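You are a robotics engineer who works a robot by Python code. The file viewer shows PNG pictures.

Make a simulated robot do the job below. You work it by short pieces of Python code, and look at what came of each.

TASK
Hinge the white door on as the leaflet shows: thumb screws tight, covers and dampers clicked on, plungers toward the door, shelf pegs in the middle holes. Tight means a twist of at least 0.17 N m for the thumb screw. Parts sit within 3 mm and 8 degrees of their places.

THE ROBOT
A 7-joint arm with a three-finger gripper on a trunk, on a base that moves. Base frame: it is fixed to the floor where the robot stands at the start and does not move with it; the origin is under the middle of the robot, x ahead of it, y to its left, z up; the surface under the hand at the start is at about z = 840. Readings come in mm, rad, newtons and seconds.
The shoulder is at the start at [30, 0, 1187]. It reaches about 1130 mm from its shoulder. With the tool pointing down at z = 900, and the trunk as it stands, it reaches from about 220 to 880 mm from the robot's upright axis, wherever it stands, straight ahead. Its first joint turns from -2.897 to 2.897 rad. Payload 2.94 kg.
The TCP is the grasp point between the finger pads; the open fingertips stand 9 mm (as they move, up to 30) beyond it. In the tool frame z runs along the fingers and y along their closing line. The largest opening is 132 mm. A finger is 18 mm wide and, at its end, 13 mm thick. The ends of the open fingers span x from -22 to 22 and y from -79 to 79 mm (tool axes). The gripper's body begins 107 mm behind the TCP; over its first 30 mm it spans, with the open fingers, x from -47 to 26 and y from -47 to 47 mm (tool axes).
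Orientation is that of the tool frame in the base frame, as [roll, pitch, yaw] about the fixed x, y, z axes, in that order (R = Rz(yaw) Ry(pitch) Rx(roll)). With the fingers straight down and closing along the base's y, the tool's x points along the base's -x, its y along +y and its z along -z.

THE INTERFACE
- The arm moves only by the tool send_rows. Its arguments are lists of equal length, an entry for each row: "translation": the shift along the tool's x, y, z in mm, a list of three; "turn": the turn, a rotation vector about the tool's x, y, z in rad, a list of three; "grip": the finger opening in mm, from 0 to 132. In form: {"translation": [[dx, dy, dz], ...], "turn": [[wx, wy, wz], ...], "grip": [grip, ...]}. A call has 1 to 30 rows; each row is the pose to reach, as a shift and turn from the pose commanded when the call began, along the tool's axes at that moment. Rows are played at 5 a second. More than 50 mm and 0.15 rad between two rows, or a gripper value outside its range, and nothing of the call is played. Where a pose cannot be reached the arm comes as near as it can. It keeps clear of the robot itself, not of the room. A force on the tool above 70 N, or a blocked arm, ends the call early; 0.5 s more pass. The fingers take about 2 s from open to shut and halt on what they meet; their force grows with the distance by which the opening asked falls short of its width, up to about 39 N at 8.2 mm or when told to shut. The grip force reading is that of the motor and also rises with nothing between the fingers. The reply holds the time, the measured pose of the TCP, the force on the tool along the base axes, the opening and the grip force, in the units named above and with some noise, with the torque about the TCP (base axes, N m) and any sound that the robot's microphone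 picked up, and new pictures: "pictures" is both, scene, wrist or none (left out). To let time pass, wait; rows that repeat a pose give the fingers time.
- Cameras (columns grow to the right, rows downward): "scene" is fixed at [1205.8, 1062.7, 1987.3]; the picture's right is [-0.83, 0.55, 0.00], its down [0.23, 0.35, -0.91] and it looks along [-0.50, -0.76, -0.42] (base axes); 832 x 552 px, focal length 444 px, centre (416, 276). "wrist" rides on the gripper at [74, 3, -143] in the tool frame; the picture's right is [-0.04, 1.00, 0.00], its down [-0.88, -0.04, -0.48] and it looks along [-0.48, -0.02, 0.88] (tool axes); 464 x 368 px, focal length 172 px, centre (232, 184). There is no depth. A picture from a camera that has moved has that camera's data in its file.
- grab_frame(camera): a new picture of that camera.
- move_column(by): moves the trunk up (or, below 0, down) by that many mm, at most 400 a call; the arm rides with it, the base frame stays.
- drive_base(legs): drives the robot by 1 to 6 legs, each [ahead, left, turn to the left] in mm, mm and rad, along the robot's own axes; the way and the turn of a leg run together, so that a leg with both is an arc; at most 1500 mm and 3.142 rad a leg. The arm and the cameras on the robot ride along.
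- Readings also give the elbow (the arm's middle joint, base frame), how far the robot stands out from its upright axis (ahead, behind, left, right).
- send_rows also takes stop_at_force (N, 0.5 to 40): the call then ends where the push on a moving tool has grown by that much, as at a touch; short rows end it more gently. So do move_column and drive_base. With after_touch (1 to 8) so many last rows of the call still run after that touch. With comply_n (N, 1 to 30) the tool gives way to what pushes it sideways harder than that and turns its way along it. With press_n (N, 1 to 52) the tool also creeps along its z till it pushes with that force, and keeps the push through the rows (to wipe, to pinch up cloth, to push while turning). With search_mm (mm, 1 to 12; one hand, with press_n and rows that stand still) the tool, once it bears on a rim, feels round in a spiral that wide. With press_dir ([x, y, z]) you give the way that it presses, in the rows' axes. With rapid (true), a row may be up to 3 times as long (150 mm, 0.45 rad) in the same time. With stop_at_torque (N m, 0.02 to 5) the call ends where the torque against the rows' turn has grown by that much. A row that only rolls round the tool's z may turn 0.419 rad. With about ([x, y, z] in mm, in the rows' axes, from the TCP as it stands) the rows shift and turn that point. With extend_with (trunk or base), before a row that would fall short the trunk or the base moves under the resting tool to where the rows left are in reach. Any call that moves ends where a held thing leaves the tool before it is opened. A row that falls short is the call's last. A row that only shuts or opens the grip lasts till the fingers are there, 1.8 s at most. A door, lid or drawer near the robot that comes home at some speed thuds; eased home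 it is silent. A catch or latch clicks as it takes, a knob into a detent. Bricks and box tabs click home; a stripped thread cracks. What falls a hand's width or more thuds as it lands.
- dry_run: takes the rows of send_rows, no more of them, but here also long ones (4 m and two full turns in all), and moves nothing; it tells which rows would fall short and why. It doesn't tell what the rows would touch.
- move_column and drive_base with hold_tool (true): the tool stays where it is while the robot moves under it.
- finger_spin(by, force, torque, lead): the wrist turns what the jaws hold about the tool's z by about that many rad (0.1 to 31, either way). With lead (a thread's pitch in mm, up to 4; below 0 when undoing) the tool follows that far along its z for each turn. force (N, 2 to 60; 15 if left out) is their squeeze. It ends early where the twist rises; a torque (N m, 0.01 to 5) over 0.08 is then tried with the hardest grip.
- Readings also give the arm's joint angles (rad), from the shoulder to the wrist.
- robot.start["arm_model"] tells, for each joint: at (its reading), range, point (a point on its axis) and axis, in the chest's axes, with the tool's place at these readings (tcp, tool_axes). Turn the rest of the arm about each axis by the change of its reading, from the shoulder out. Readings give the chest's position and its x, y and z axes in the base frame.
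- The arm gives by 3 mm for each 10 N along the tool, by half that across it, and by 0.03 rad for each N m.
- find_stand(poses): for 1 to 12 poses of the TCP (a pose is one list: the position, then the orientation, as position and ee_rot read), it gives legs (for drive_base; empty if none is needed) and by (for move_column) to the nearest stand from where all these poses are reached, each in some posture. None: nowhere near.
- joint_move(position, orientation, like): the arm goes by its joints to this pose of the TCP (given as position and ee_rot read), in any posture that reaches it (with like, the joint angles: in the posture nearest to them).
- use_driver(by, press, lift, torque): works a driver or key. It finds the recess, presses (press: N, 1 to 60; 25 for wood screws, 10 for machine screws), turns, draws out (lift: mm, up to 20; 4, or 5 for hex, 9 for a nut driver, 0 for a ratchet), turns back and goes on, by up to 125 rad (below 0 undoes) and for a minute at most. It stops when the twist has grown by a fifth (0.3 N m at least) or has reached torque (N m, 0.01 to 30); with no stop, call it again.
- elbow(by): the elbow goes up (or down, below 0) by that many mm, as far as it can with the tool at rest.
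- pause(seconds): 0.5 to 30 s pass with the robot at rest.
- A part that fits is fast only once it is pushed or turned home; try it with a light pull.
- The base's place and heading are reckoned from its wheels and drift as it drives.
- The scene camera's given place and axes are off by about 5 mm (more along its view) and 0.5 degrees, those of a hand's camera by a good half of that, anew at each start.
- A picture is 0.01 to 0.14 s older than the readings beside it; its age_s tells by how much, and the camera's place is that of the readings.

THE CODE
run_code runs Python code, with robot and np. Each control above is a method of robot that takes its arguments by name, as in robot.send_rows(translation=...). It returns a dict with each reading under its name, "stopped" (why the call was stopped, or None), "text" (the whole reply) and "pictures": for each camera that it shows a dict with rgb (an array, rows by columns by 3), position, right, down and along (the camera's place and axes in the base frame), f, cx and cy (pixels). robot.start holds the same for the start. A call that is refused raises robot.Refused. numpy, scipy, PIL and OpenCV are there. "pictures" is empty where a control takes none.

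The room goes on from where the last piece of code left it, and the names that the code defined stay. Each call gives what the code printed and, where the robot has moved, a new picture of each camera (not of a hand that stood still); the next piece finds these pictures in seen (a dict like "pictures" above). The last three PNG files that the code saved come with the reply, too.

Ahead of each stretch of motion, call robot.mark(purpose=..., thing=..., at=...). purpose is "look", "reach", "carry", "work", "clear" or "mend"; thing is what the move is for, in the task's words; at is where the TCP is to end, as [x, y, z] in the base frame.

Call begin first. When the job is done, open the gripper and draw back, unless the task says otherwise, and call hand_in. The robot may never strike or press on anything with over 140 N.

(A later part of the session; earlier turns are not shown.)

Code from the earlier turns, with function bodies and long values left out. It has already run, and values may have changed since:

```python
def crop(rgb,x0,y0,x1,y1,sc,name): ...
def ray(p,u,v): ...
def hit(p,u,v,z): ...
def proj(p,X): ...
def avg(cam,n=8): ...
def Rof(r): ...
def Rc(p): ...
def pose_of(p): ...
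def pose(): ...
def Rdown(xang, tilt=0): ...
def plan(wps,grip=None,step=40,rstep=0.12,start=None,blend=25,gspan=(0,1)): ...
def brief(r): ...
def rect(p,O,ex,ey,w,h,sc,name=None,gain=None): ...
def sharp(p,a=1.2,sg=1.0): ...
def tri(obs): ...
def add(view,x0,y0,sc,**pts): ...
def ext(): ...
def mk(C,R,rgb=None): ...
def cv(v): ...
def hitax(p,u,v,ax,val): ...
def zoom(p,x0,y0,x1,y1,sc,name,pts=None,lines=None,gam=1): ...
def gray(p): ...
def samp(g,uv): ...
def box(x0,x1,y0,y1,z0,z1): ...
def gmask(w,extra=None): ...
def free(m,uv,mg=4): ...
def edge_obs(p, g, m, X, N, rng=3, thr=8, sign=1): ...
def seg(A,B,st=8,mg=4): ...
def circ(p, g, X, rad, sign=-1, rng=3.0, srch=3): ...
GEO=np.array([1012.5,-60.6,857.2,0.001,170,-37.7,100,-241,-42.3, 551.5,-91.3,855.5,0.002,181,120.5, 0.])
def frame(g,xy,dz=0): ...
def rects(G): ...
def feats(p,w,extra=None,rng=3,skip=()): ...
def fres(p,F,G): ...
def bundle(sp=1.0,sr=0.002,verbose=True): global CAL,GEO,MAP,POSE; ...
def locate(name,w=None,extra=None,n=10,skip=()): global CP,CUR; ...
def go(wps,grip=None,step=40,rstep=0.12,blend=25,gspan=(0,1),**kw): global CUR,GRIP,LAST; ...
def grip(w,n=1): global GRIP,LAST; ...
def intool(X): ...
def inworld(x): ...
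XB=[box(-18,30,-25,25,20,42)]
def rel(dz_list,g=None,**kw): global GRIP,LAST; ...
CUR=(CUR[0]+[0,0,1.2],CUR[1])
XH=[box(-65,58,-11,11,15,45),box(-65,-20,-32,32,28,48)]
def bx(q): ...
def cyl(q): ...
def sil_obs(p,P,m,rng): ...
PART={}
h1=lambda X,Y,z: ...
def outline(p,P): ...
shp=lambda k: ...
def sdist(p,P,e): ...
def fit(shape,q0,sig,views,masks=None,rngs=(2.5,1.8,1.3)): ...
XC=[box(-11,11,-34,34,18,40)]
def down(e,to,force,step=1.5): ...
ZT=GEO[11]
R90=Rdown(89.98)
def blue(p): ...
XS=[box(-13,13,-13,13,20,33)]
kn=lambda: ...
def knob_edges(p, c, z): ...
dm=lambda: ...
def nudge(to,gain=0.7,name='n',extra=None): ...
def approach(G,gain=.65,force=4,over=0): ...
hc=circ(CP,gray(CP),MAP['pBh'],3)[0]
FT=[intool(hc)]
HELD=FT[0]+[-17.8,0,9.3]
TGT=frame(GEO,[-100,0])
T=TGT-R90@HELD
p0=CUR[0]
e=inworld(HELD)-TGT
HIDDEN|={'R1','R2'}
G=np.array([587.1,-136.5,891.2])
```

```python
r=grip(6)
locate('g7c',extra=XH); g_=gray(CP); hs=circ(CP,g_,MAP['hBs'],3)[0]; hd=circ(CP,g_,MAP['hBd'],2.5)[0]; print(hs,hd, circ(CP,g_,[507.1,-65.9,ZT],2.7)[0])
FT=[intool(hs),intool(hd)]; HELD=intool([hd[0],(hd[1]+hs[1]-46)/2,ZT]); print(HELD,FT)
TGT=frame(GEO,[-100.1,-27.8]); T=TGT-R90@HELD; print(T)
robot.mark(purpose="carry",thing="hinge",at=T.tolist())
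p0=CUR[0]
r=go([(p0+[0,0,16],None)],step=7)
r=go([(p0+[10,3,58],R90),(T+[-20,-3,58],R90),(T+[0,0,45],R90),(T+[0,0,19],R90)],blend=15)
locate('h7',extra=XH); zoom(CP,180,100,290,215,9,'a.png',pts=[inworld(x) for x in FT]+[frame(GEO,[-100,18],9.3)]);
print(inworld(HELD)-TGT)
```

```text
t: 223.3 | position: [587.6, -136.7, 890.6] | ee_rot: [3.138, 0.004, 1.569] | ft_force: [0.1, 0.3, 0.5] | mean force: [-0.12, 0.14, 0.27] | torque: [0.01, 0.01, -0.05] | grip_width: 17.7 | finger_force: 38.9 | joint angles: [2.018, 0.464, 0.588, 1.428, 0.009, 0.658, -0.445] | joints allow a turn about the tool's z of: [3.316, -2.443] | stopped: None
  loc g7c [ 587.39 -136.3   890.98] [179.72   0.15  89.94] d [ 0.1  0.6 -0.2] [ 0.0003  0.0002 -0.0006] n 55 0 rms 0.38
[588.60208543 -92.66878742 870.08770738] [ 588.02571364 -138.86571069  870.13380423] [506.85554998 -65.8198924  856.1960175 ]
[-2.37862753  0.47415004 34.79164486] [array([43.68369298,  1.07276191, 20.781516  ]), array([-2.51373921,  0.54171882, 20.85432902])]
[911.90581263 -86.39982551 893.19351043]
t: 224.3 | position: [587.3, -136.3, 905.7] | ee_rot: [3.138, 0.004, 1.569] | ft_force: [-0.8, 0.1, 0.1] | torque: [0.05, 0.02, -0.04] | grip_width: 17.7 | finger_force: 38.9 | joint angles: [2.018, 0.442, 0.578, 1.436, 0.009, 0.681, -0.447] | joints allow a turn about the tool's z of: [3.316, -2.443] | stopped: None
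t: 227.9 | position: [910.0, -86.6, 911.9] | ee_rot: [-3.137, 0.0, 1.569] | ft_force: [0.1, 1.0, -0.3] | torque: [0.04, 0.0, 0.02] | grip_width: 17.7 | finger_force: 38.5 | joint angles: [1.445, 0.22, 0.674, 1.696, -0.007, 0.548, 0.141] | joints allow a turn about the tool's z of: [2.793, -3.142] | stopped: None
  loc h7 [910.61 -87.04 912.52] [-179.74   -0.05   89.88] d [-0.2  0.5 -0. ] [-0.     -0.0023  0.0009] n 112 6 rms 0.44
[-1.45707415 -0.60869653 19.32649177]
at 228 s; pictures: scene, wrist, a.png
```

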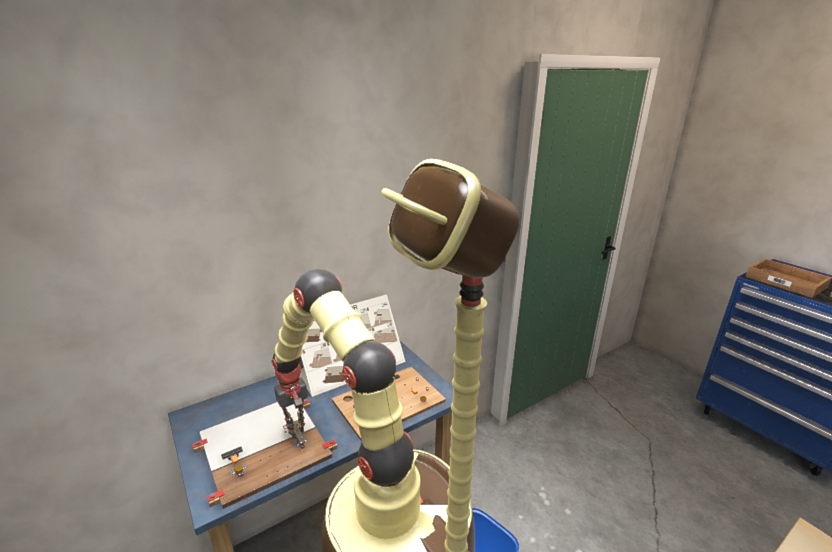

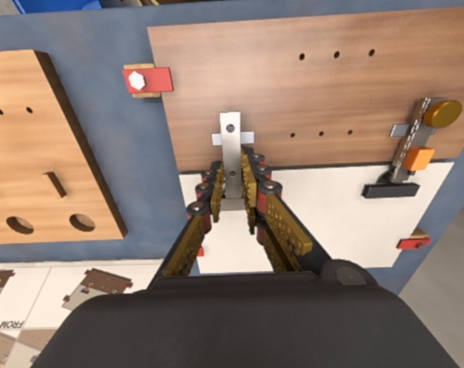

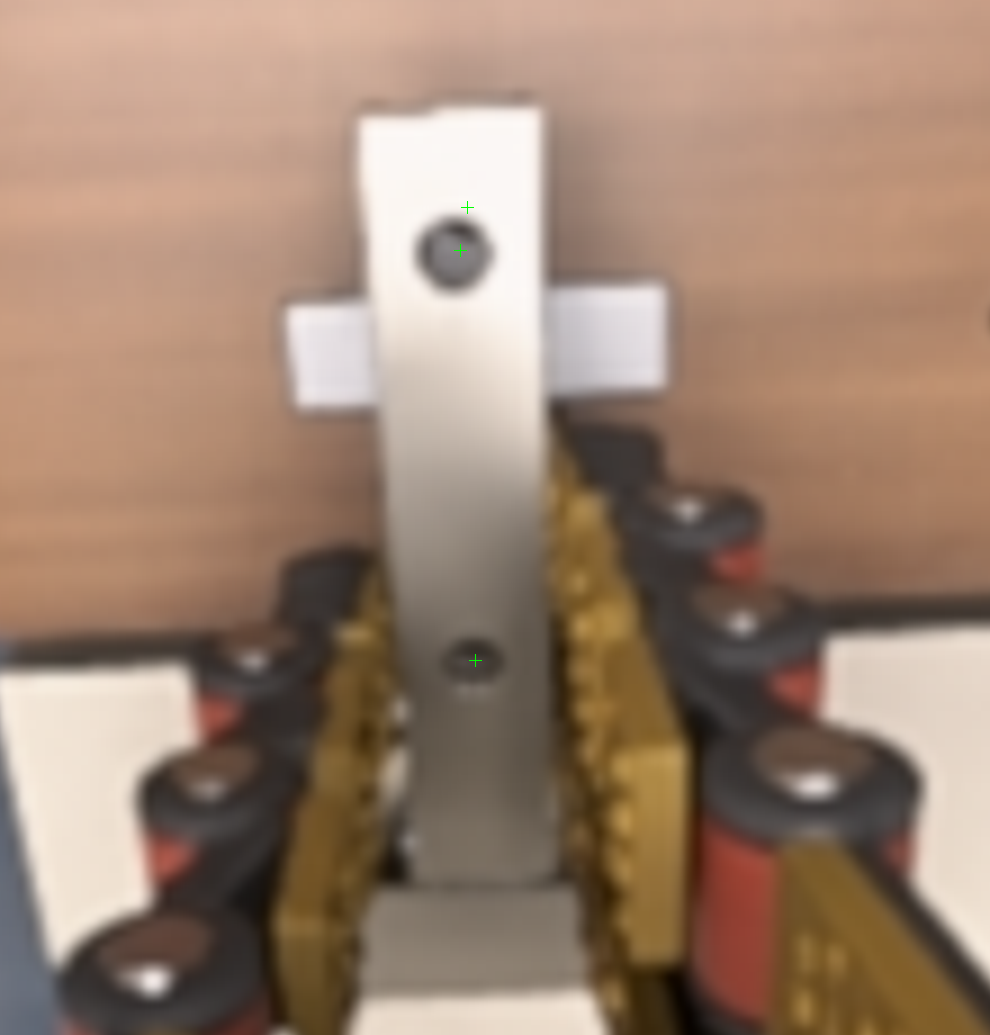

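```python
HELD=np.array([-2.5,.3,34.8]); T=TGT-R90@HELD
e=nudge(12.5,extra=XH)
r=down(e*[.8,.8,1],-4,10,step=2)
locate('h7b',extra=XH); print(inworld(HELD)-TGT)
zoom(CP,180,100,290,215,9,'a.png',pts=[frame(GEO,[-100,18],13.5)]);
```

```text
t: 229.1 | position: [911.6, -86.2, 904.9] | ee_rot: [-3.137, 0.0, 1.569] | ft_force: [0.5, -0.1, -0.7] | torque: [0.0, 0.02, -0.01] | grip_width: 17.7 | finger_force: 38.6 | joint angles: [1.44, 0.23, 0.682, 1.693, -0.009, 0.534, 0.145] | joints allow a turn about the tool's z of: [2.793, -3.142] | stopped: None
  loc n [912.43 -86.41 904.43] [-179.7    -0.04   89.9 ] d [ 0.8 -0.5  0.8] [ 0.0008 -0.0014 -0.0003] n 109 6 rms 0.39
  err [ 0.17 -0.11 11.23]
t: 231.9 | position: [912.1, -86.9, 893.1] | ee_rot: [-3.141, -0.001, 1.568] | ft_force: [-0.6, 0.7, 0.6] | torque: [-0.02, 0.0, 0.01] | grip_width: 17.7 | finger_force: 38.9 | joint angles: [1.442, 0.248, 0.691, 1.686, 0.0, 0.513, 0.136] | joints allow a turn about the tool's z of: [2.793, -3.142] | stopped in row 10: the force on the tool changed by as much as was asked; the commanded pose now lies on the row's line, as far along as the tool got | stopped: stopped in row 10: the force on the tool changed by as much as was asked; the commanded pose now lies on the row's line, as far along as the tool got
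  loc h7b [912.43 -86.56 892.94] [-179.97   -0.08   89.91] d [-0.3 -0.6  0.6] [-0.0006 -0.0019  0.0012] n 98 6 rms 0.48
[ 0.332445   -0.23154428 -0.26356642]
at 232 s; pictures: scene, wrist, a.png
```

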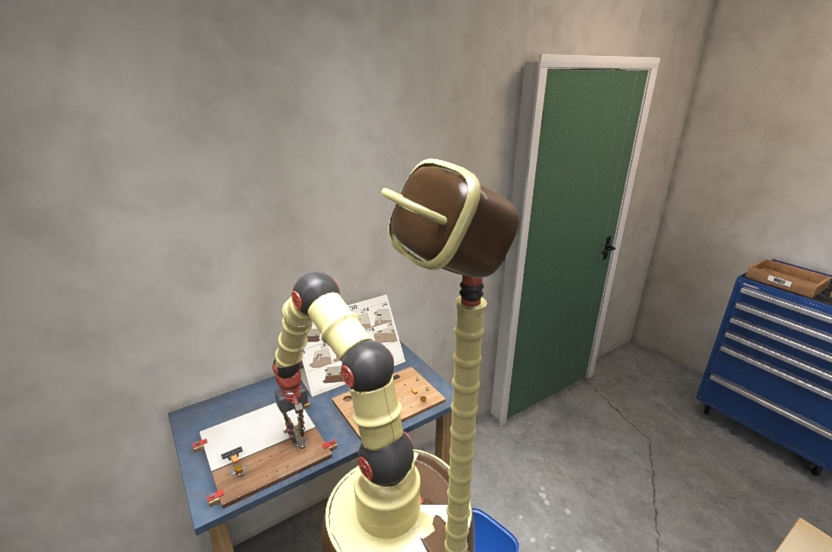

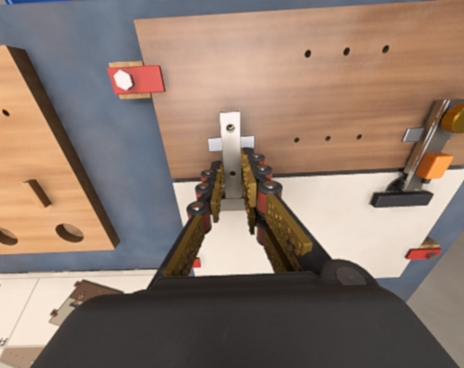

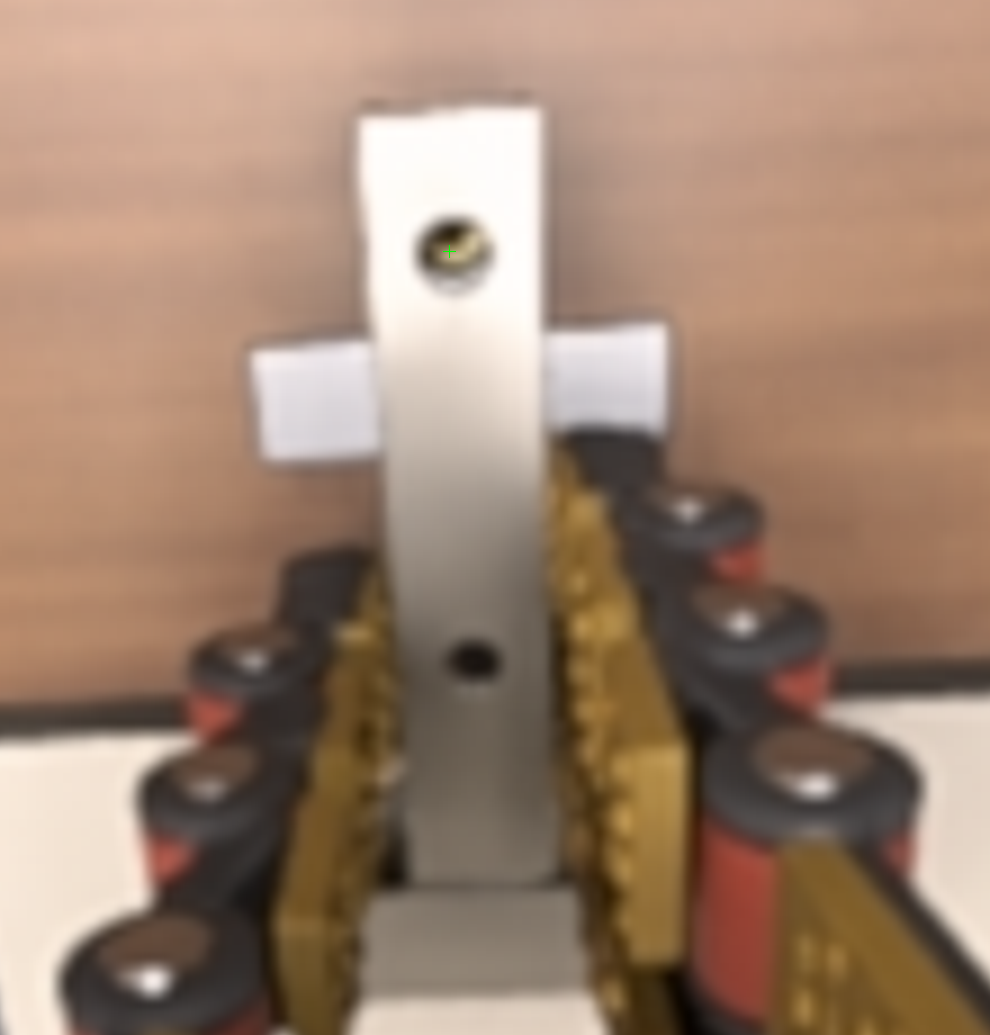

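```python
robot.mark(purpose="clear",thing="hinge",at=(T+[-15,-20,55]).tolist())
r=grip(33); HIDDEN|={'Rd1','Rd2'}
r=go([(T+[0,0,25],R90),(T+[-15,-22,58],R90)],grip=78,step=30,blend=15)
locate('u3'); g_=gray(CP)
for xy,z,r_ in [([-100,18],13.5,3),([-100,-28],13.5,2.5),([-76,-76],1,3),([-124,-76],1,3)]: print(circ(CP,g_,frame(GEO,xy,z),r_)[0]-frame(GEO,xy,z))
zoom(CP,180,70,320,210,7,'b.png',pts=[frame(GEO,[-100,18],14),frame(GEO,[-76,-76],1),frame(GEO,[-124,-76],1)])
G=np.array([482.0,-181.1,885.9])
robot.mark(purpose="reach",thing="cover",at=G.tolist())
r=go([(G+[30,5,62],R90),(G+[0,0,48],R90),(G+[0,0,19],R90)],blend=15)
locate('t9')
r=approach(G,force=6)
locate('g8'); zoom(CP,180,125,290,215,9,'a.png',lines=[outline(CP,shp('cB'))],gam=.7);
```

```text
t: 232.8 | position: [912.1, -86.4, 892.6] | ee_rot: [-3.139, -0.003, 1.568] | ft_force: [0.1, 0.2, 0.8] | mean force: [-0.18, -0.08, -0.54] | torque: [-0.01, 0.0, 0.0] | grip_width: 33.4 | finger_force: 0.1 | joint angles: [1.442, 0.25, 0.691, 1.686, -0.002, 0.513, 0.138] | joints allow a turn about the tool's z of: [2.793, -3.142] | stopped: None
t: 234.2 | position: [897.2, -108.2, 951.8] | ee_rot: [-3.138, 0.001, 1.568] | ft_force: [-0.3, -0.3, 0.2] | torque: [0.0, 0.0, -0.01] | grip_width: 77.5 | finger_force: 0.1 | joint angles: [1.475, 0.201, 0.625, 1.67, -0.003, 0.641, 0.105] | joints allow a turn about the tool's z of: [2.793, -2.967] | stopped: None
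  loc u3 [ 897.41 -108.08  951.71] [-179.84    0.07   89.94] d [-0.2 -0.4  0. ] [ 0.0011  0.0002 -0.001 ] n 130 6 rms 0.39
[0.01308557 0.48449    0.        ]
[0.08235423 0.59311759 0.        ]
[ 0.23497312 -0.05637064  0.        ]
[-0.22753148  0.08898824  0.        ]
t: 238.0 | position: [482.2, -180.8, 904.4] | ee_rot: [-3.14, 0.003, 1.568] | ft_force: [0.4, -0.4, 0.3] | torque: [0.05, 0.04, -0.02] | grip_width: 77.5 | finger_force: 0.0 | joint angles: [2.124, 0.651, 0.473, 1.185, 0.0, 0.824, -0.548] | joints allow a turn about the tool's z of: [3.491, -2.443] | stopped: None
  loc t9 [ 482.33 -180.37  904.58] [-179.96    0.09   89.96] d [-0.2 -0.2 -1.3] [-0.0001 -0.0006 -0.001 ] n 33 0 rms 0.34
t: 239.5 | position: [481.7, -182.0, 886.0] | ee_rot: [-3.14, 0.001, 1.568] | ft_force: [0.6, -0.2, 0.2] | torque: [-0.01, -0.02, 0.0] | grip_width: 77.5 | finger_force: 0.1 | joint angles: [2.126, 0.681, 0.478, 1.171, 0.0, 0.805, -0.548] | joints allow a turn about the tool's z of: [3.491, -2.443] | stopped: None
  loc g8 [ 481.22 -181.55  885.86] [180.     0.05  89.98] d [-0.9 -0.1 -0.2] [ 0.     -0.0006 -0.0001] n 30 0 rms 0.24
at 240 s; pictures: scene, wrist, b.png, a.png
```

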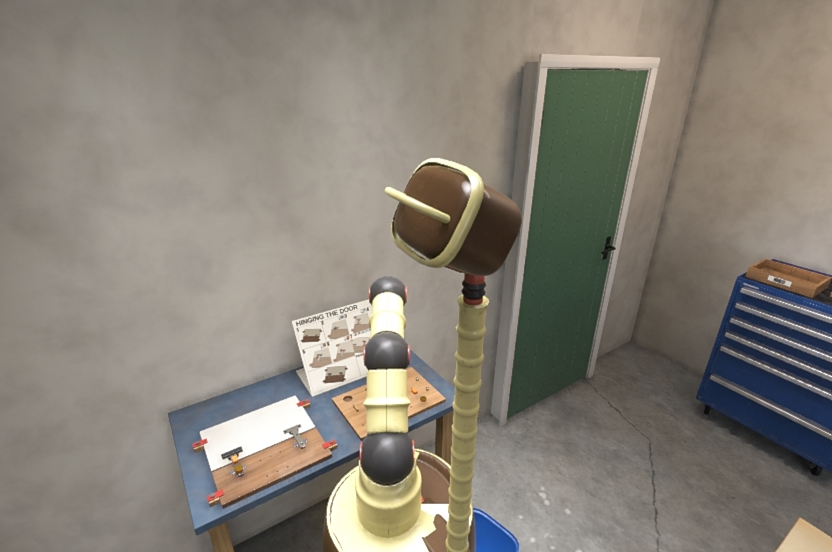

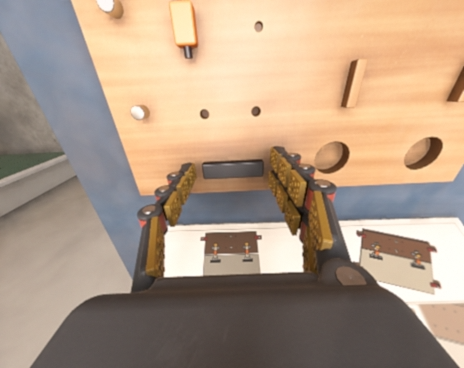

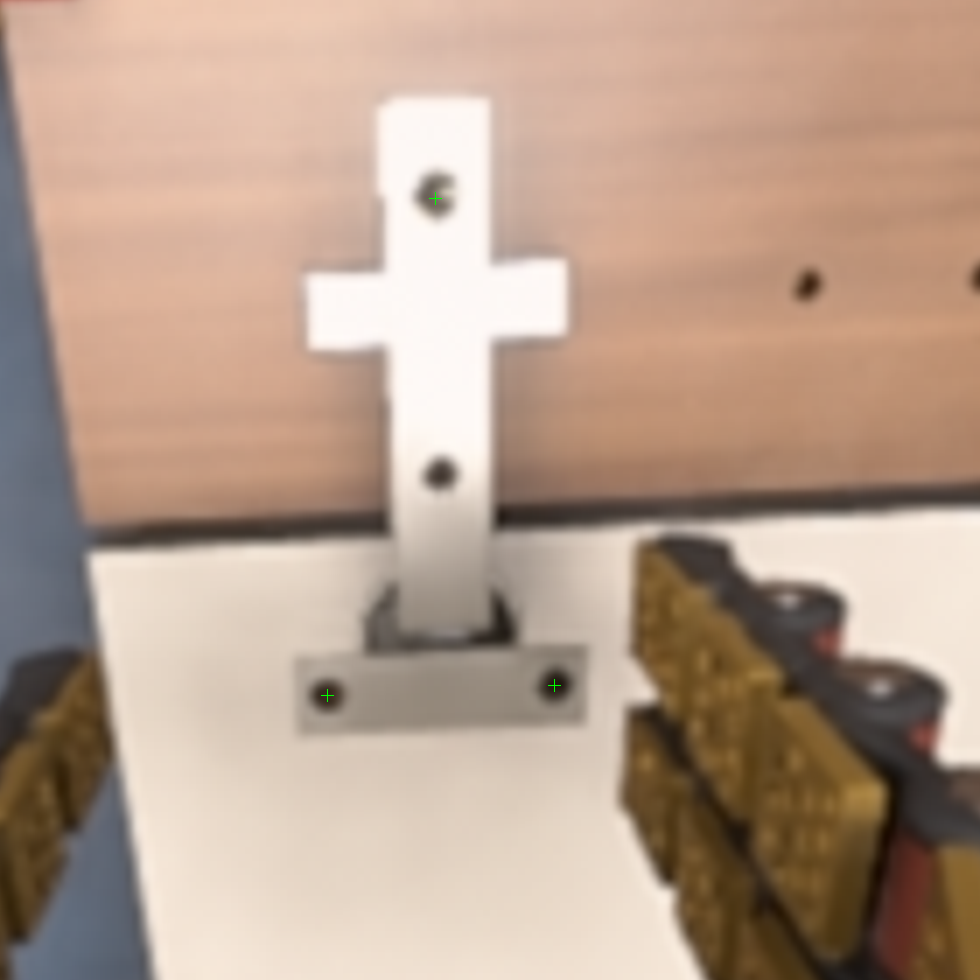

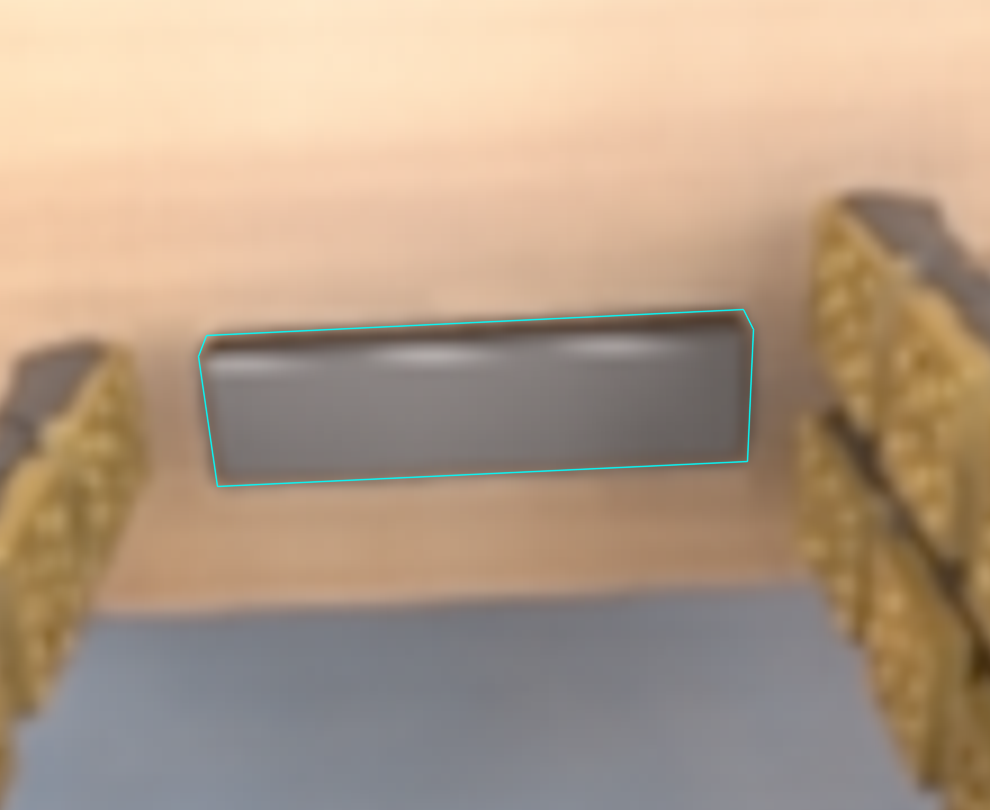

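```python
r=grip(52)
locate('g8c'); q=fit(bx,np.r_[PART['cB'][:2],858.0,0,63.6,17.4,6.1],[5,5,.01,3,.3,.3,.01],['g8c'])
HELD=intool([q[0],q[1]+.2,ZT]); print(HELD); QH=np.array([intool(x) for x in bx(q)])
TGT=frame(GEO,[-100,-76]); T=TGT-R90@HELD; print(T)
robot.mark(purpose="carry",thing="cover",at=T.tolist())
p0=CUR[0]
r=go([(p0+[0,0,16],None)],step=7)
r=go([(p0+[10,0,56],R90),(T+[-20,0,56],R90),(T+[0,0,45],R90),(T+[0,0,20],R90)],blend=15)
locate('h8',extra=XC); zoom(CP,180,125,290,215,9,'a.png',lines=[outline(CP,inworld(QH))]);
print(inworld(HELD)-TGT)
```

```text
t: 240.7 | position: [481.7, -181.5, 886.1] | ee_rot: [3.141, 0.001, 1.568] | ft_force: [-0.4, -0.4, -0.2] | mean force: [0.12, 0.17, -0.03] | torque: [0.03, -0.01, 0.01] | grip_width: 63.6 | finger_force: 37.6 | joint angles: [2.126, 0.681, 0.478, 1.171, 0.0, 0.806, -0.548] | joints allow a turn about the tool's z of: [3.491, -2.443] | stopped: None
  loc g8c [ 481.28 -181.09  885.93] [179.96   0.    89.98] d [-0.8 -0.2 -0.3] [-0.0001 -0.0007 -0.0002] n 32 0 rms 0.31
  fit [ 482.25 -181.33  858.     -0.06   63.6    17.46    6.1 ] [102] 0.42
[-0.04572292  0.94763313 29.73348751]
[ 911.51033593 -136.93260399  888.13535307]
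t: 241.7 | position: [482.7, -180.4, 901.2] | ee_rot: [3.141, -0.001, 1.568] | ft_force: [0.4, -0.1, 0.0] | torque: [0.01, 0.03, 0.0] | grip_width: 63.6 | finger_force: 38.9 | joint angles: [2.124, 0.661, 0.471, 1.178, 0.0, 0.826, -0.548] | joints allow a turn about the tool's z of: [3.491, -2.443] | stopped: None
t: 245.7 | position: [911.3, -136.3, 906.7] | ee_rot: [-3.141, -0.001, 1.57] | ft_force: [0.1, -0.3, 0.0] | torque: [0.04, 0.02, 0.05] | grip_width: 63.6 | finger_force: 39.5 | joint angles: [1.456, 0.326, 0.637, 1.567, -0.002, 0.607, 0.122] | joints allow a turn about the tool's z of: [2.793, -3.142] | stopped: None
  loc h8 [ 911.7  -137.59  907.41] [-179.92    0.01   89.98] d [ 0.4 -0.3 -0.5] [ 0.0003 -0.0001  0.0003] n 92 3 rms 0.28
[ 0.14569    -0.66874182 19.27189184]
at 246 s; pictures: scene, wrist, a.png
```

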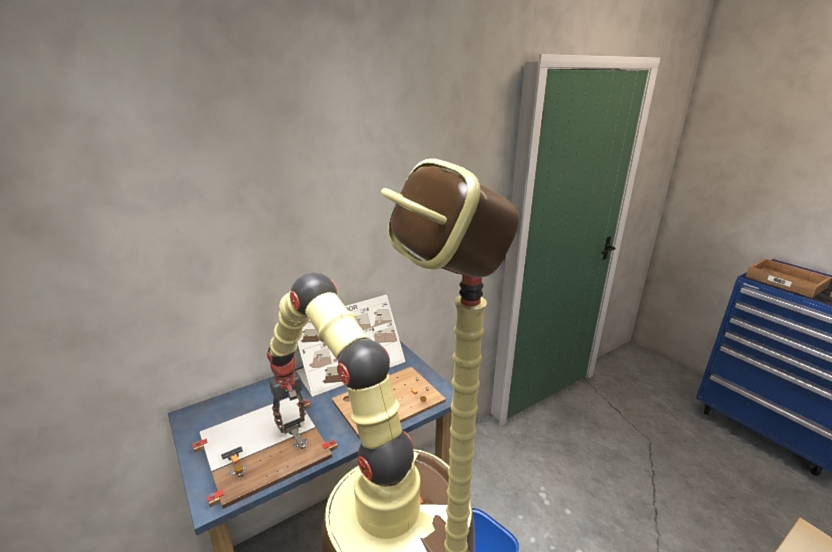

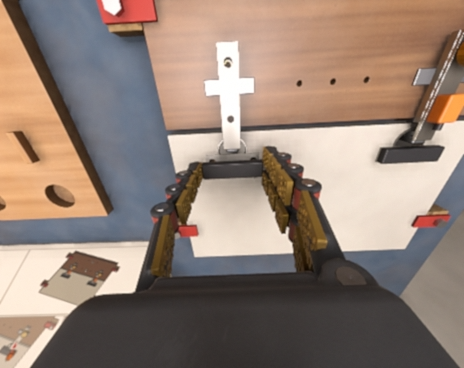

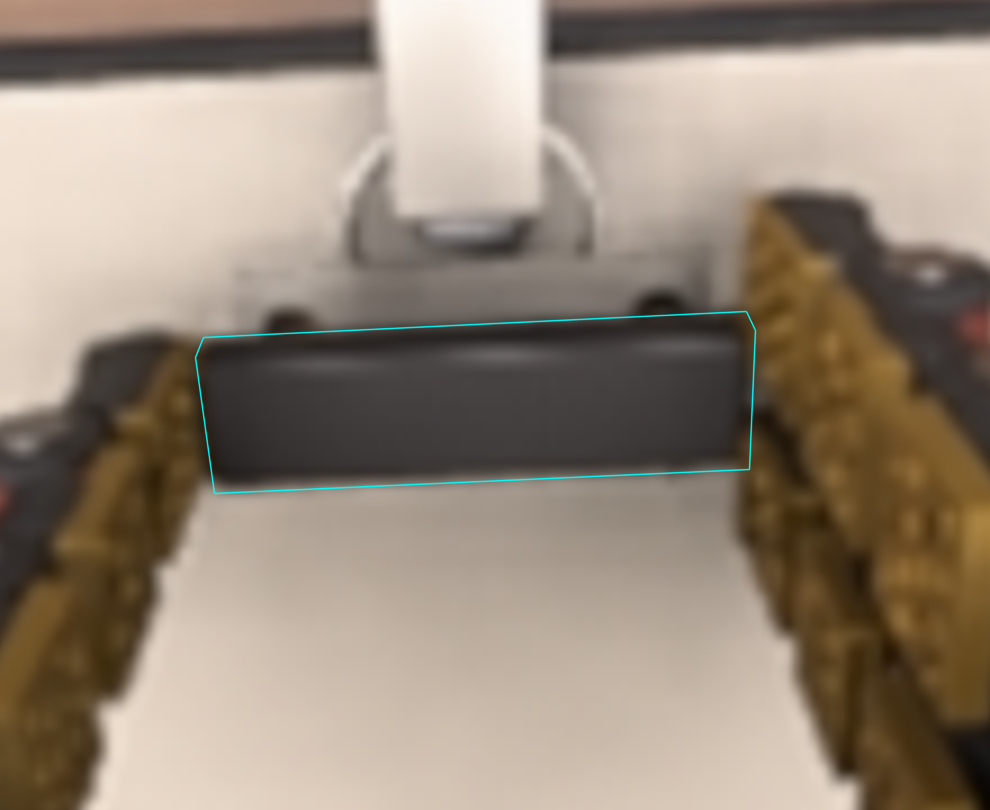

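```python
e=inworld(HELD)-TGT
r=down(e*[.8,.8,1],-3,12,step=2)
locate('h8b',extra=XC); print(inworld(HELD)-TGT)
```

```text
t: 248.4 | position: [912.0, -136.7, 889.6] | ee_rot: [3.141, 0.001, 1.568] | ft_force: [2.1, 2.4, 11.5] | torque: [0.08, -0.09, 0.01] | grip_width: 63.6 | finger_force: 39.0 | joint angles: [1.456, 0.354, 0.649, 1.555, 0.002, 0.579, 0.119] | joints allow a turn about the tool's z of: [2.793, -3.142] | heard: snap | stopped: None
  loc h8b [ 912.17 -137.03  889.89] [179.99   0.06  89.96] d [ 0.2 -0.7 -0.3] [ 0.0006 -0.0009 -0.0005] n 85 3 rms 0.29
[ 0.66429067 -0.12484496  1.75841464]
at 248 s; pictures: scene, wrist
```

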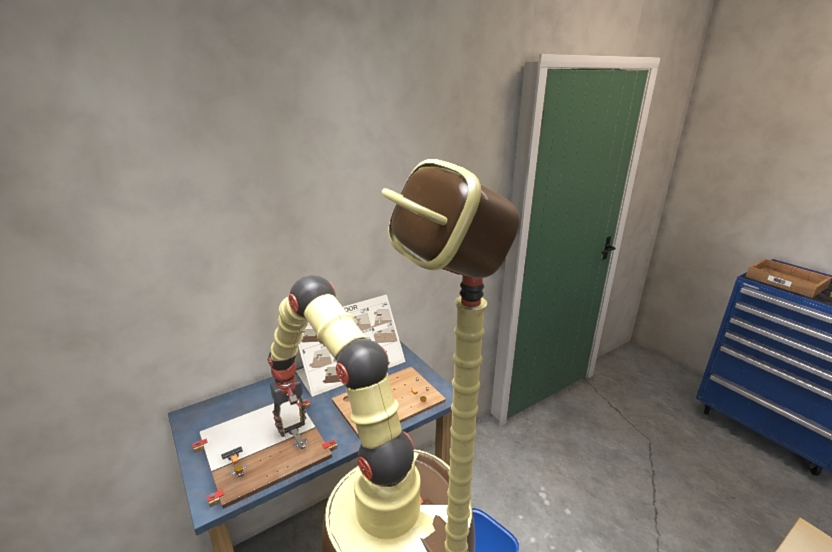

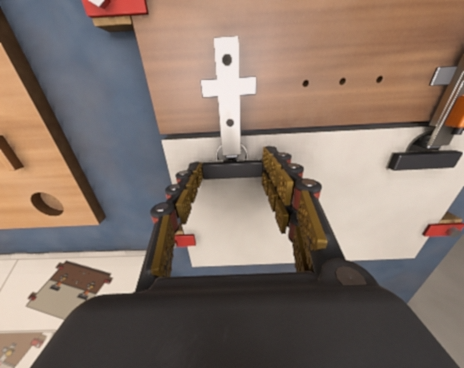

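```python
robot.mark(purpose="work",thing="cover",at=(T+[0,0,1.7]).tolist())
r=rel([-3,-5.5,-6.3])
locate('h8c',extra=XC); print(inworld(HELD)-TGT)
g_=gray(CP)
for xy,z,r_ in [([-100,18],13.5,3),([-100,-28],13.5,2.7)]: print(circ(CP,g_,frame(GEO,xy,z),r_)[0]-frame(GEO,xy,z))
```

```text
t: 249.1 | position: [912.0, -136.7, 889.6] | ee_rot: [-3.141, 0.001, 1.568] | ft_force: [-0.2, -2.1, -1.8] | torque: [-0.06, -0.01, -0.01] | grip_width: 63.6 | finger_force: 39.0 | joint angles: [1.456, 0.349, 0.651, 1.56, -0.002, 0.576, 0.124] | joints allow a turn about the tool's z of: [2.793, -3.142] | stopped: None
  loc h8c [ 912.21 -137.01  889.93] [-179.96    0.09   89.94] d [ 0.2 -0.7 -0.3] [ 0.0007 -0.0007 -0.0005] n 86 3 rms 0.49
[ 0.67565835 -0.12095335  1.79388464]
[0.12293327 0.31706341 0.        ]
[0.17714992 0.47620266 0.        ]
at 249 s; pictures: scene, wrist
```

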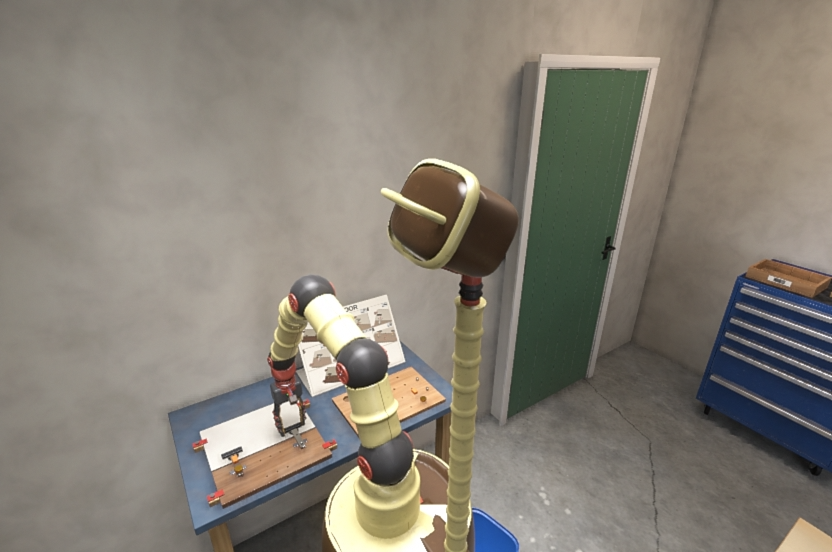

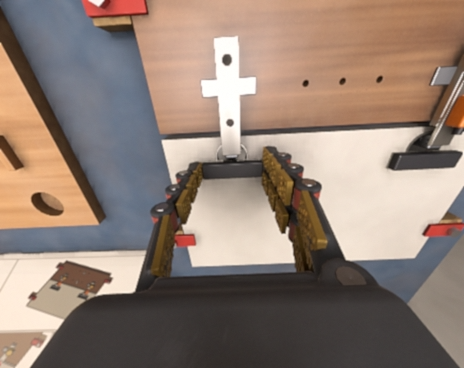

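```python
robot.mark(purpose="clear",thing="cover",at=(T+[0,0,35]).tolist())
r=grip(78)
G=np.array([451.9,-6.7,892.6])
robot.mark(purpose="reach",thing="thumb screw",at=G.tolist())
r=go([(T+[0,0,35],R90),(T+[-40,10,60],R90),(G+[30,-5,58],R90),(G+[0,0,46],R90),(G+[0,0,21],R90)],grip=38,gspan=(.25,.7),blend=15)
locate('t10')
r=approach(G,force=6)
locate('g9'); zoom(CP,180,125,290,215,9,'a.png',lines=[outline(CP,shp('sB'))],gam=.7); print(intool(PART['sB'][:3]))
```

```text
t: 250.1 | position: [913.0, -136.2, 890.6] | ee_rot: [-3.141, -0.001, 1.568] | ft_force: [-0.7, 0.5, -0.1] | mean force: [0.12, -1.18, -1.24] | torque: [0.01, 0.0, 0.0] | grip_width: 77.8 | finger_force: 0.1 | joint angles: [1.454, 0.347, 0.649, 1.56, -0.003, 0.581, 0.126] | joints allow a turn about the tool's z of: [2.793, -3.142] | stopped: None
t: 254.6 | position: [450.9, -6.2, 914.4] | ee_rot: [3.14, -0.003, 1.573] | ft_force: [-0.4, -0.3, 0.4] | torque: [0.0, -0.01, -0.03] | grip_width: 38.3 | finger_force: 0.1 | joint angles: [2.33, 0.363, 0.611, 1.515, 0.0, 0.651, -0.754] | joints allow a turn about the tool's z of: [3.665, -2.094] | stopped: None
  loc t10 [450.96  -6.32 913.58] [179.83  -0.15  90.09] d [0.3 0.5 0.3] [ 0.0002  0.001  -0.0011] n 58 0 rms 0.32
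t: 256.1 | position: [451.3, -7.9, 892.9] | ee_rot: [3.14, -0.003, 1.573] | ft_force: [-1.0, -0.3, -0.1] | torque: [0.03, 0.0, 0.0] | grip_width: 38.3 | finger_force: 0.2 | joint angles: [2.328, 0.393, 0.623, 1.503, 0.0, 0.621, -0.754] | joints allow a turn about the tool's z of: [3.665, -2.094] | stopped: None
  loc g9 [451.09  -7.06 893.88] [179.87  -0.13  90.06] d [-0.6  0.1 -0.4] [ 0.0002 -0.     -0.0011] n 53 0 rms 0.41
[ 0.84226472  0.90754561 31.55149406]
at 256 s; pictures: scene, wrist, a.png
```

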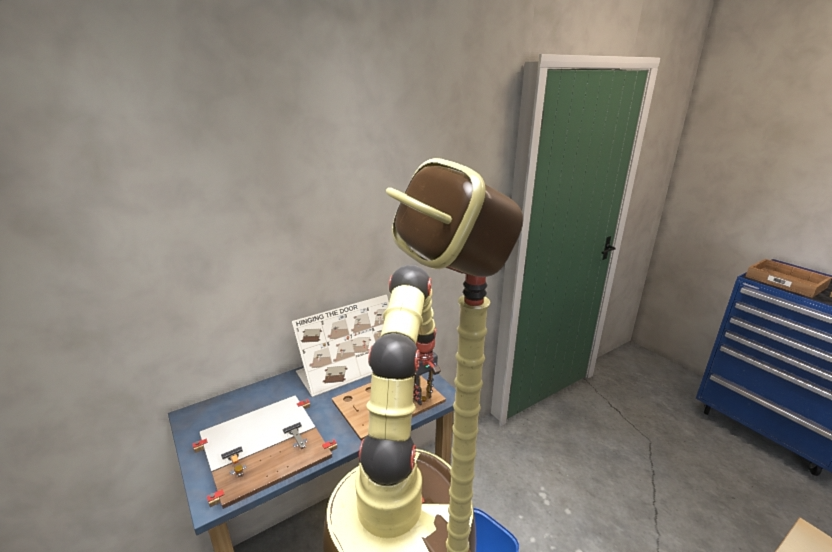

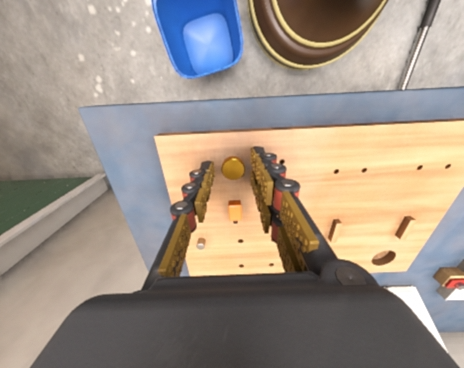

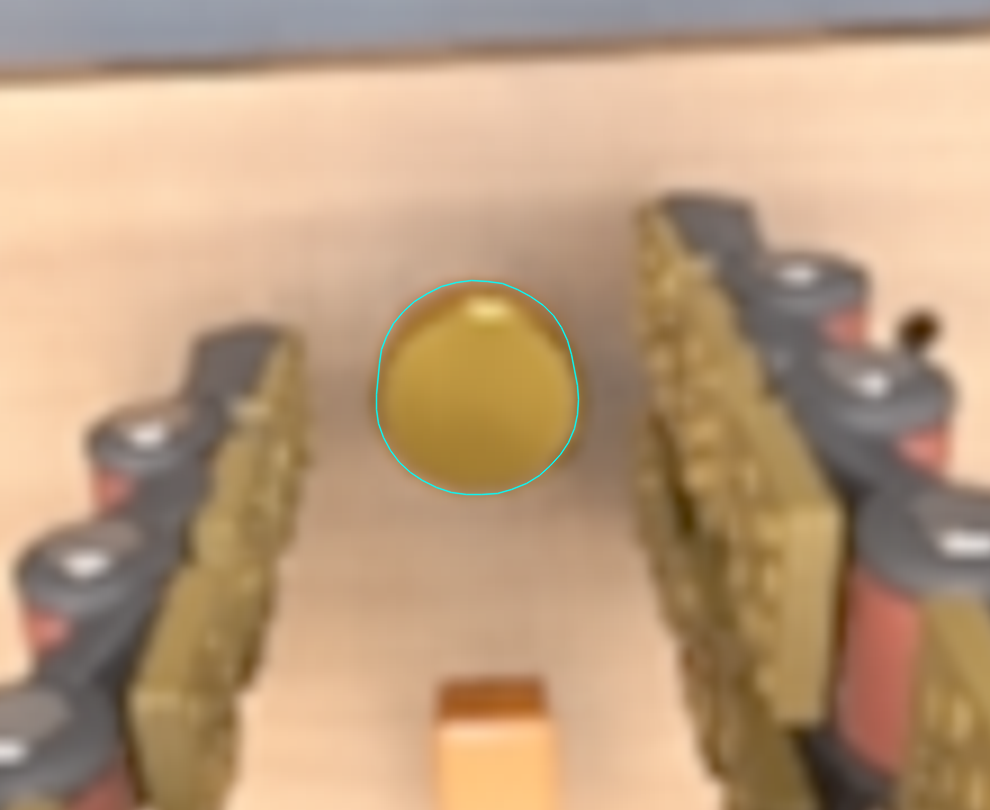

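```python
r=grip(14)
locate('g9c'); print(intool(PART['sB'][:3]))
HELD=np.array([0.9,0.35,intool(PART['sB'][:3])[2]])
TGT=frame(GEO,[-100,18.1],14); T=TGT-R90@HELD; print(T)
robot.mark(purpose="carry",thing="thumb screw",at=(T+[0,0,6.6]).tolist())
p0=CUR[0]
r=go([(p0+[0,0,21],None)],step=7)
r=go([(p0+[10,0,62],R90),(T+[-20,0,62],R90),(T+[0,0,52],R90),(T+[0,0,30],R90)],blend=15)
locate('h9',extra=XS); print(inworld(HELD)-TGT, inworld(HELD+[0,0,20])-TGT)
zoom(CP,180,115,290,215,9,'a.png',gam=.7,pts=[TGT],lines=[outline(CP,kn())]);
```

```text
t: 257.3 | position: [452.9, -8.1, 893.4] | ee_rot: [3.138, -0.004, 1.573] | ft_force: [-0.4, 0.3, -0.1] | mean force: [0.06, -0.12, 0.33] | torque: [0.02, 0.0, -0.01] | grip_width: 23.3 | finger_force: 32.9 | joint angles: [2.328, 0.391, 0.623, 1.504, 0.0, 0.623, -0.752] | joints allow a turn about the tool's z of: [3.665, -2.094] | stopped: None
  loc g9c [452.03  -7.02 894.01] [179.78  -0.24  90.08] d [-0.3  0.8  0.7] [-0.0009  0.0015 -0.0003] n 54 0 rms 0.38
[ 0.74034714 -0.07660661 31.68804651]
[912.14898686 -43.77854455 904.08991207]
t: 258.8 | position: [452.0, -7.8, 913.3] | ee_rot: [3.138, -0.004, 1.573] | ft_force: [-0.1, 0.5, -0.4] | torque: [-0.03, 0.03, -0.01] | grip_width: 23.3 | finger_force: 33.1 | joint angles: [2.328, 0.363, 0.609, 1.515, 0.0, 0.654, -0.752] | joints allow a turn about the tool's z of: [3.665, -2.094] | stopped: None
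t: 263.0 | position: [911.8, -44.5, 932.4] | ee_rot: [-3.14, 0.003, 1.573] | ft_force: [0.0, -0.6, -1.4] | torque: [0.0, -0.03, 0.0] | grip_width: 23.1 | finger_force: 33.5 | joint angles: [1.429, 0.099, 0.695, 1.812, -0.003, 0.531, 0.148] | joints allow a turn about the tool's z of: [2.793, -3.142] | stopped: None
  loc h9 [911.91 -43.95 932.91] [-179.91    0.11   90.12] d [-0.2  0.7  0.4] [-0.0001  0.0002 -0.0008] n 111 6 rms 0.45
[-0.29343522 -0.22873801 28.82184902] [-0.32562249 -0.26820096  8.82191385]
at 263 s; pictures: scene, wrist, a.png
```

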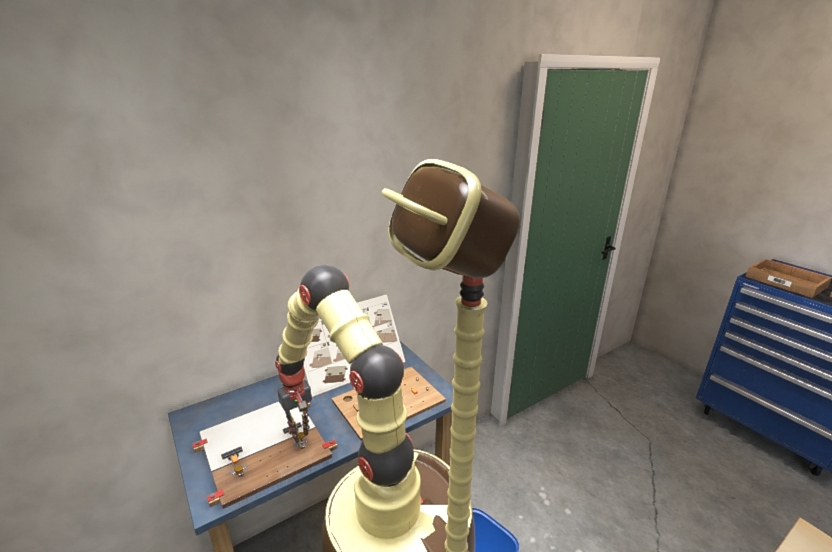

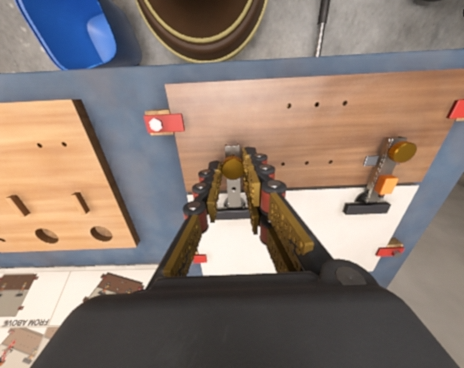

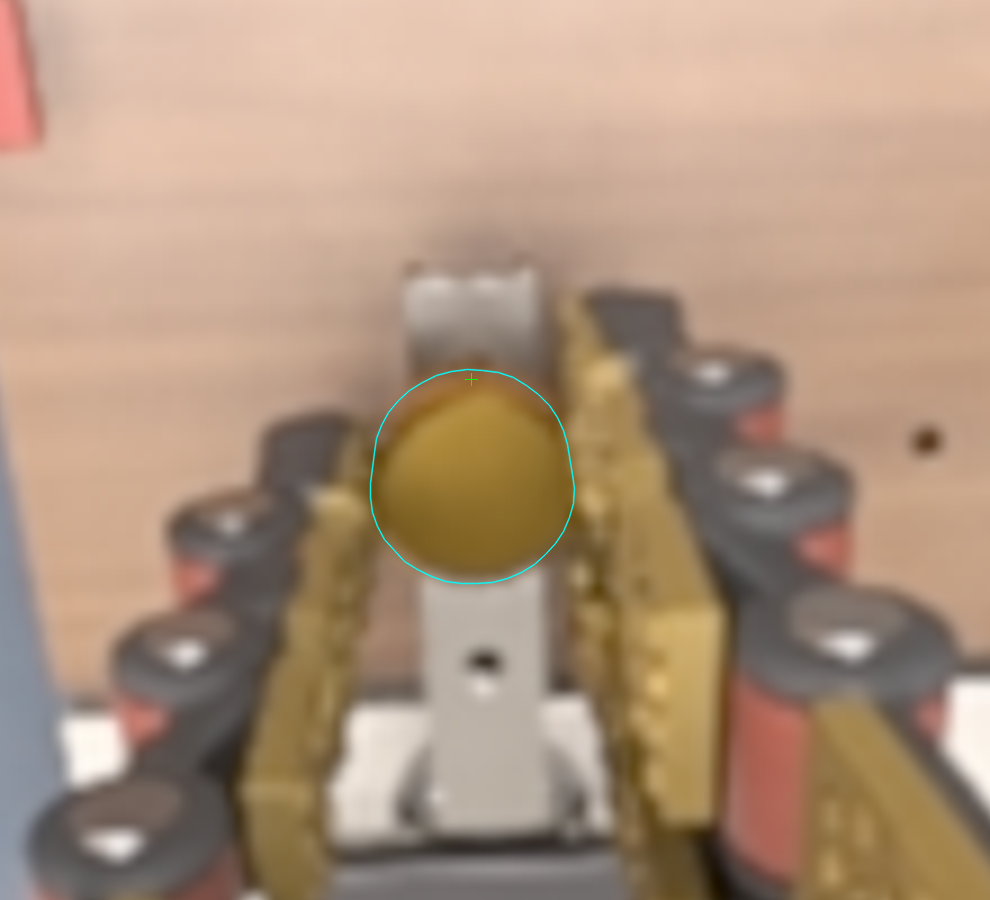

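```python
e=inworld(HELD)-TGT
r=down(e*[.7,.7,1],2,5,step=2.5)
locate('h9b',extra=XS); print(inworld(HELD)-TGT,knob_edges(CP,TGT,6.63))
```

```text
t: 265.9 | position: [912.0, -43.5, 910.6] | ee_rot: [-3.14, 0.003, 1.573] | ft_force: [-0.8, 0.4, -1.3] | torque: [-0.02, -0.03, 0.0] | grip_width: 23.1 | finger_force: 32.5 | joint angles: [1.431, 0.134, 0.717, 1.798, -0.003, 0.489, 0.147] | joints allow a turn about the tool's z of: [2.793, -3.142] | stopped in row 12: the force on the tool changed by as much as was asked; the commanded pose now lies on the row's line, as far along as the tool got | stopped: stopped in row 12: the force on the tool changed by as much as was asked; the commanded pose now lies on the row's line, as far along as the tool got
  loc h9b [911.8  -43.83 910.66] [-179.93    0.11   90.08] d [0.2 0.2 0.4] [ 0.0009 -0.0022 -0.0014] n 99 6 rms 0.41
[-0.3904009  -0.1161258   6.57098103] [np.float64(11.54), np.float64(11.65)]
at 266 s; pictures: scene, wrist
```

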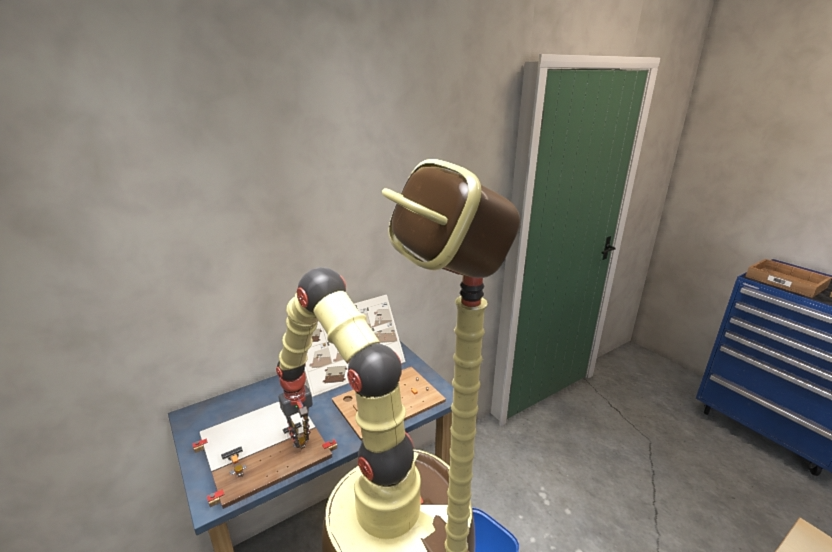

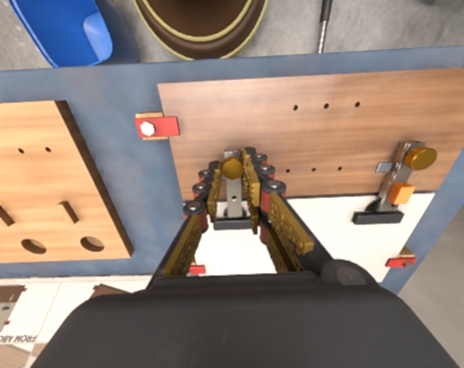

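```python
robot.mark(purpose="work",thing="thumb screw",at=(T+[0,0,3]).tolist())
r=rel([1.3])
r=robot.finger_spin(by=31,force=15,torque=0.25,lead=0.9); LAST=r; brief(r); GRIP=r['grip_width']
locate('h9c',extra=XS); print(CUR[0]-T)
zoom(CP,180,115,290,215,9,'a.png',gam=.7,pts=[TGT],lines=[outline(CP,cyl(np.r_[TGT+[0,0,3],23.7,9.15]))]);
```

```text
t: 266.1 | position: [912.0, -43.5, 910.6] | ee_rot: [-3.14, 0.003, 1.573] | ft_force: [-2.8, 0.6, 1.7] | torque: [0.04, -0.06, 0.01] | grip_width: 23.1 | finger_force: 32.9 | joint angles: [1.429, 0.134, 0.717, 1.798, -0.003, 0.487, 0.148] | joints allow a turn about the tool's z of: [2.793, -3.142] | stopped: None
t: 337.6 | position: [913.2, -43.6, 905.6] | ee_rot: [-3.129, -0.002, 2.145] | ft_force: [-0.5, -0.4, -0.5] | mean force: [0.29, 0.87, -0.46] | torque: [-0.02, 0.0, 0.01] | grip_width: 35.6 | finger_force: 0.0 | joint angles: [1.424, 0.154, 0.7, 1.808, -0.024, 0.475, -0.4] | fingers rolled: 25.569 | strokes: 12 | stopped: the twist at the wrist rose to the torque asked for | stopped: the twist at the wrist rose to the torque asked for
  loc h9c [912.62 -44.13 906.35] [-179.38   -0.13  122.9 ] d [-0.4 -0.4 -0.8] [ 0.0006 -0.0005  0.0008] n 76 3 rms 0.53
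[ 0.47373381 -0.34979594  2.26315068]
at 338 s; pictures: scene, wrist, a.png
```

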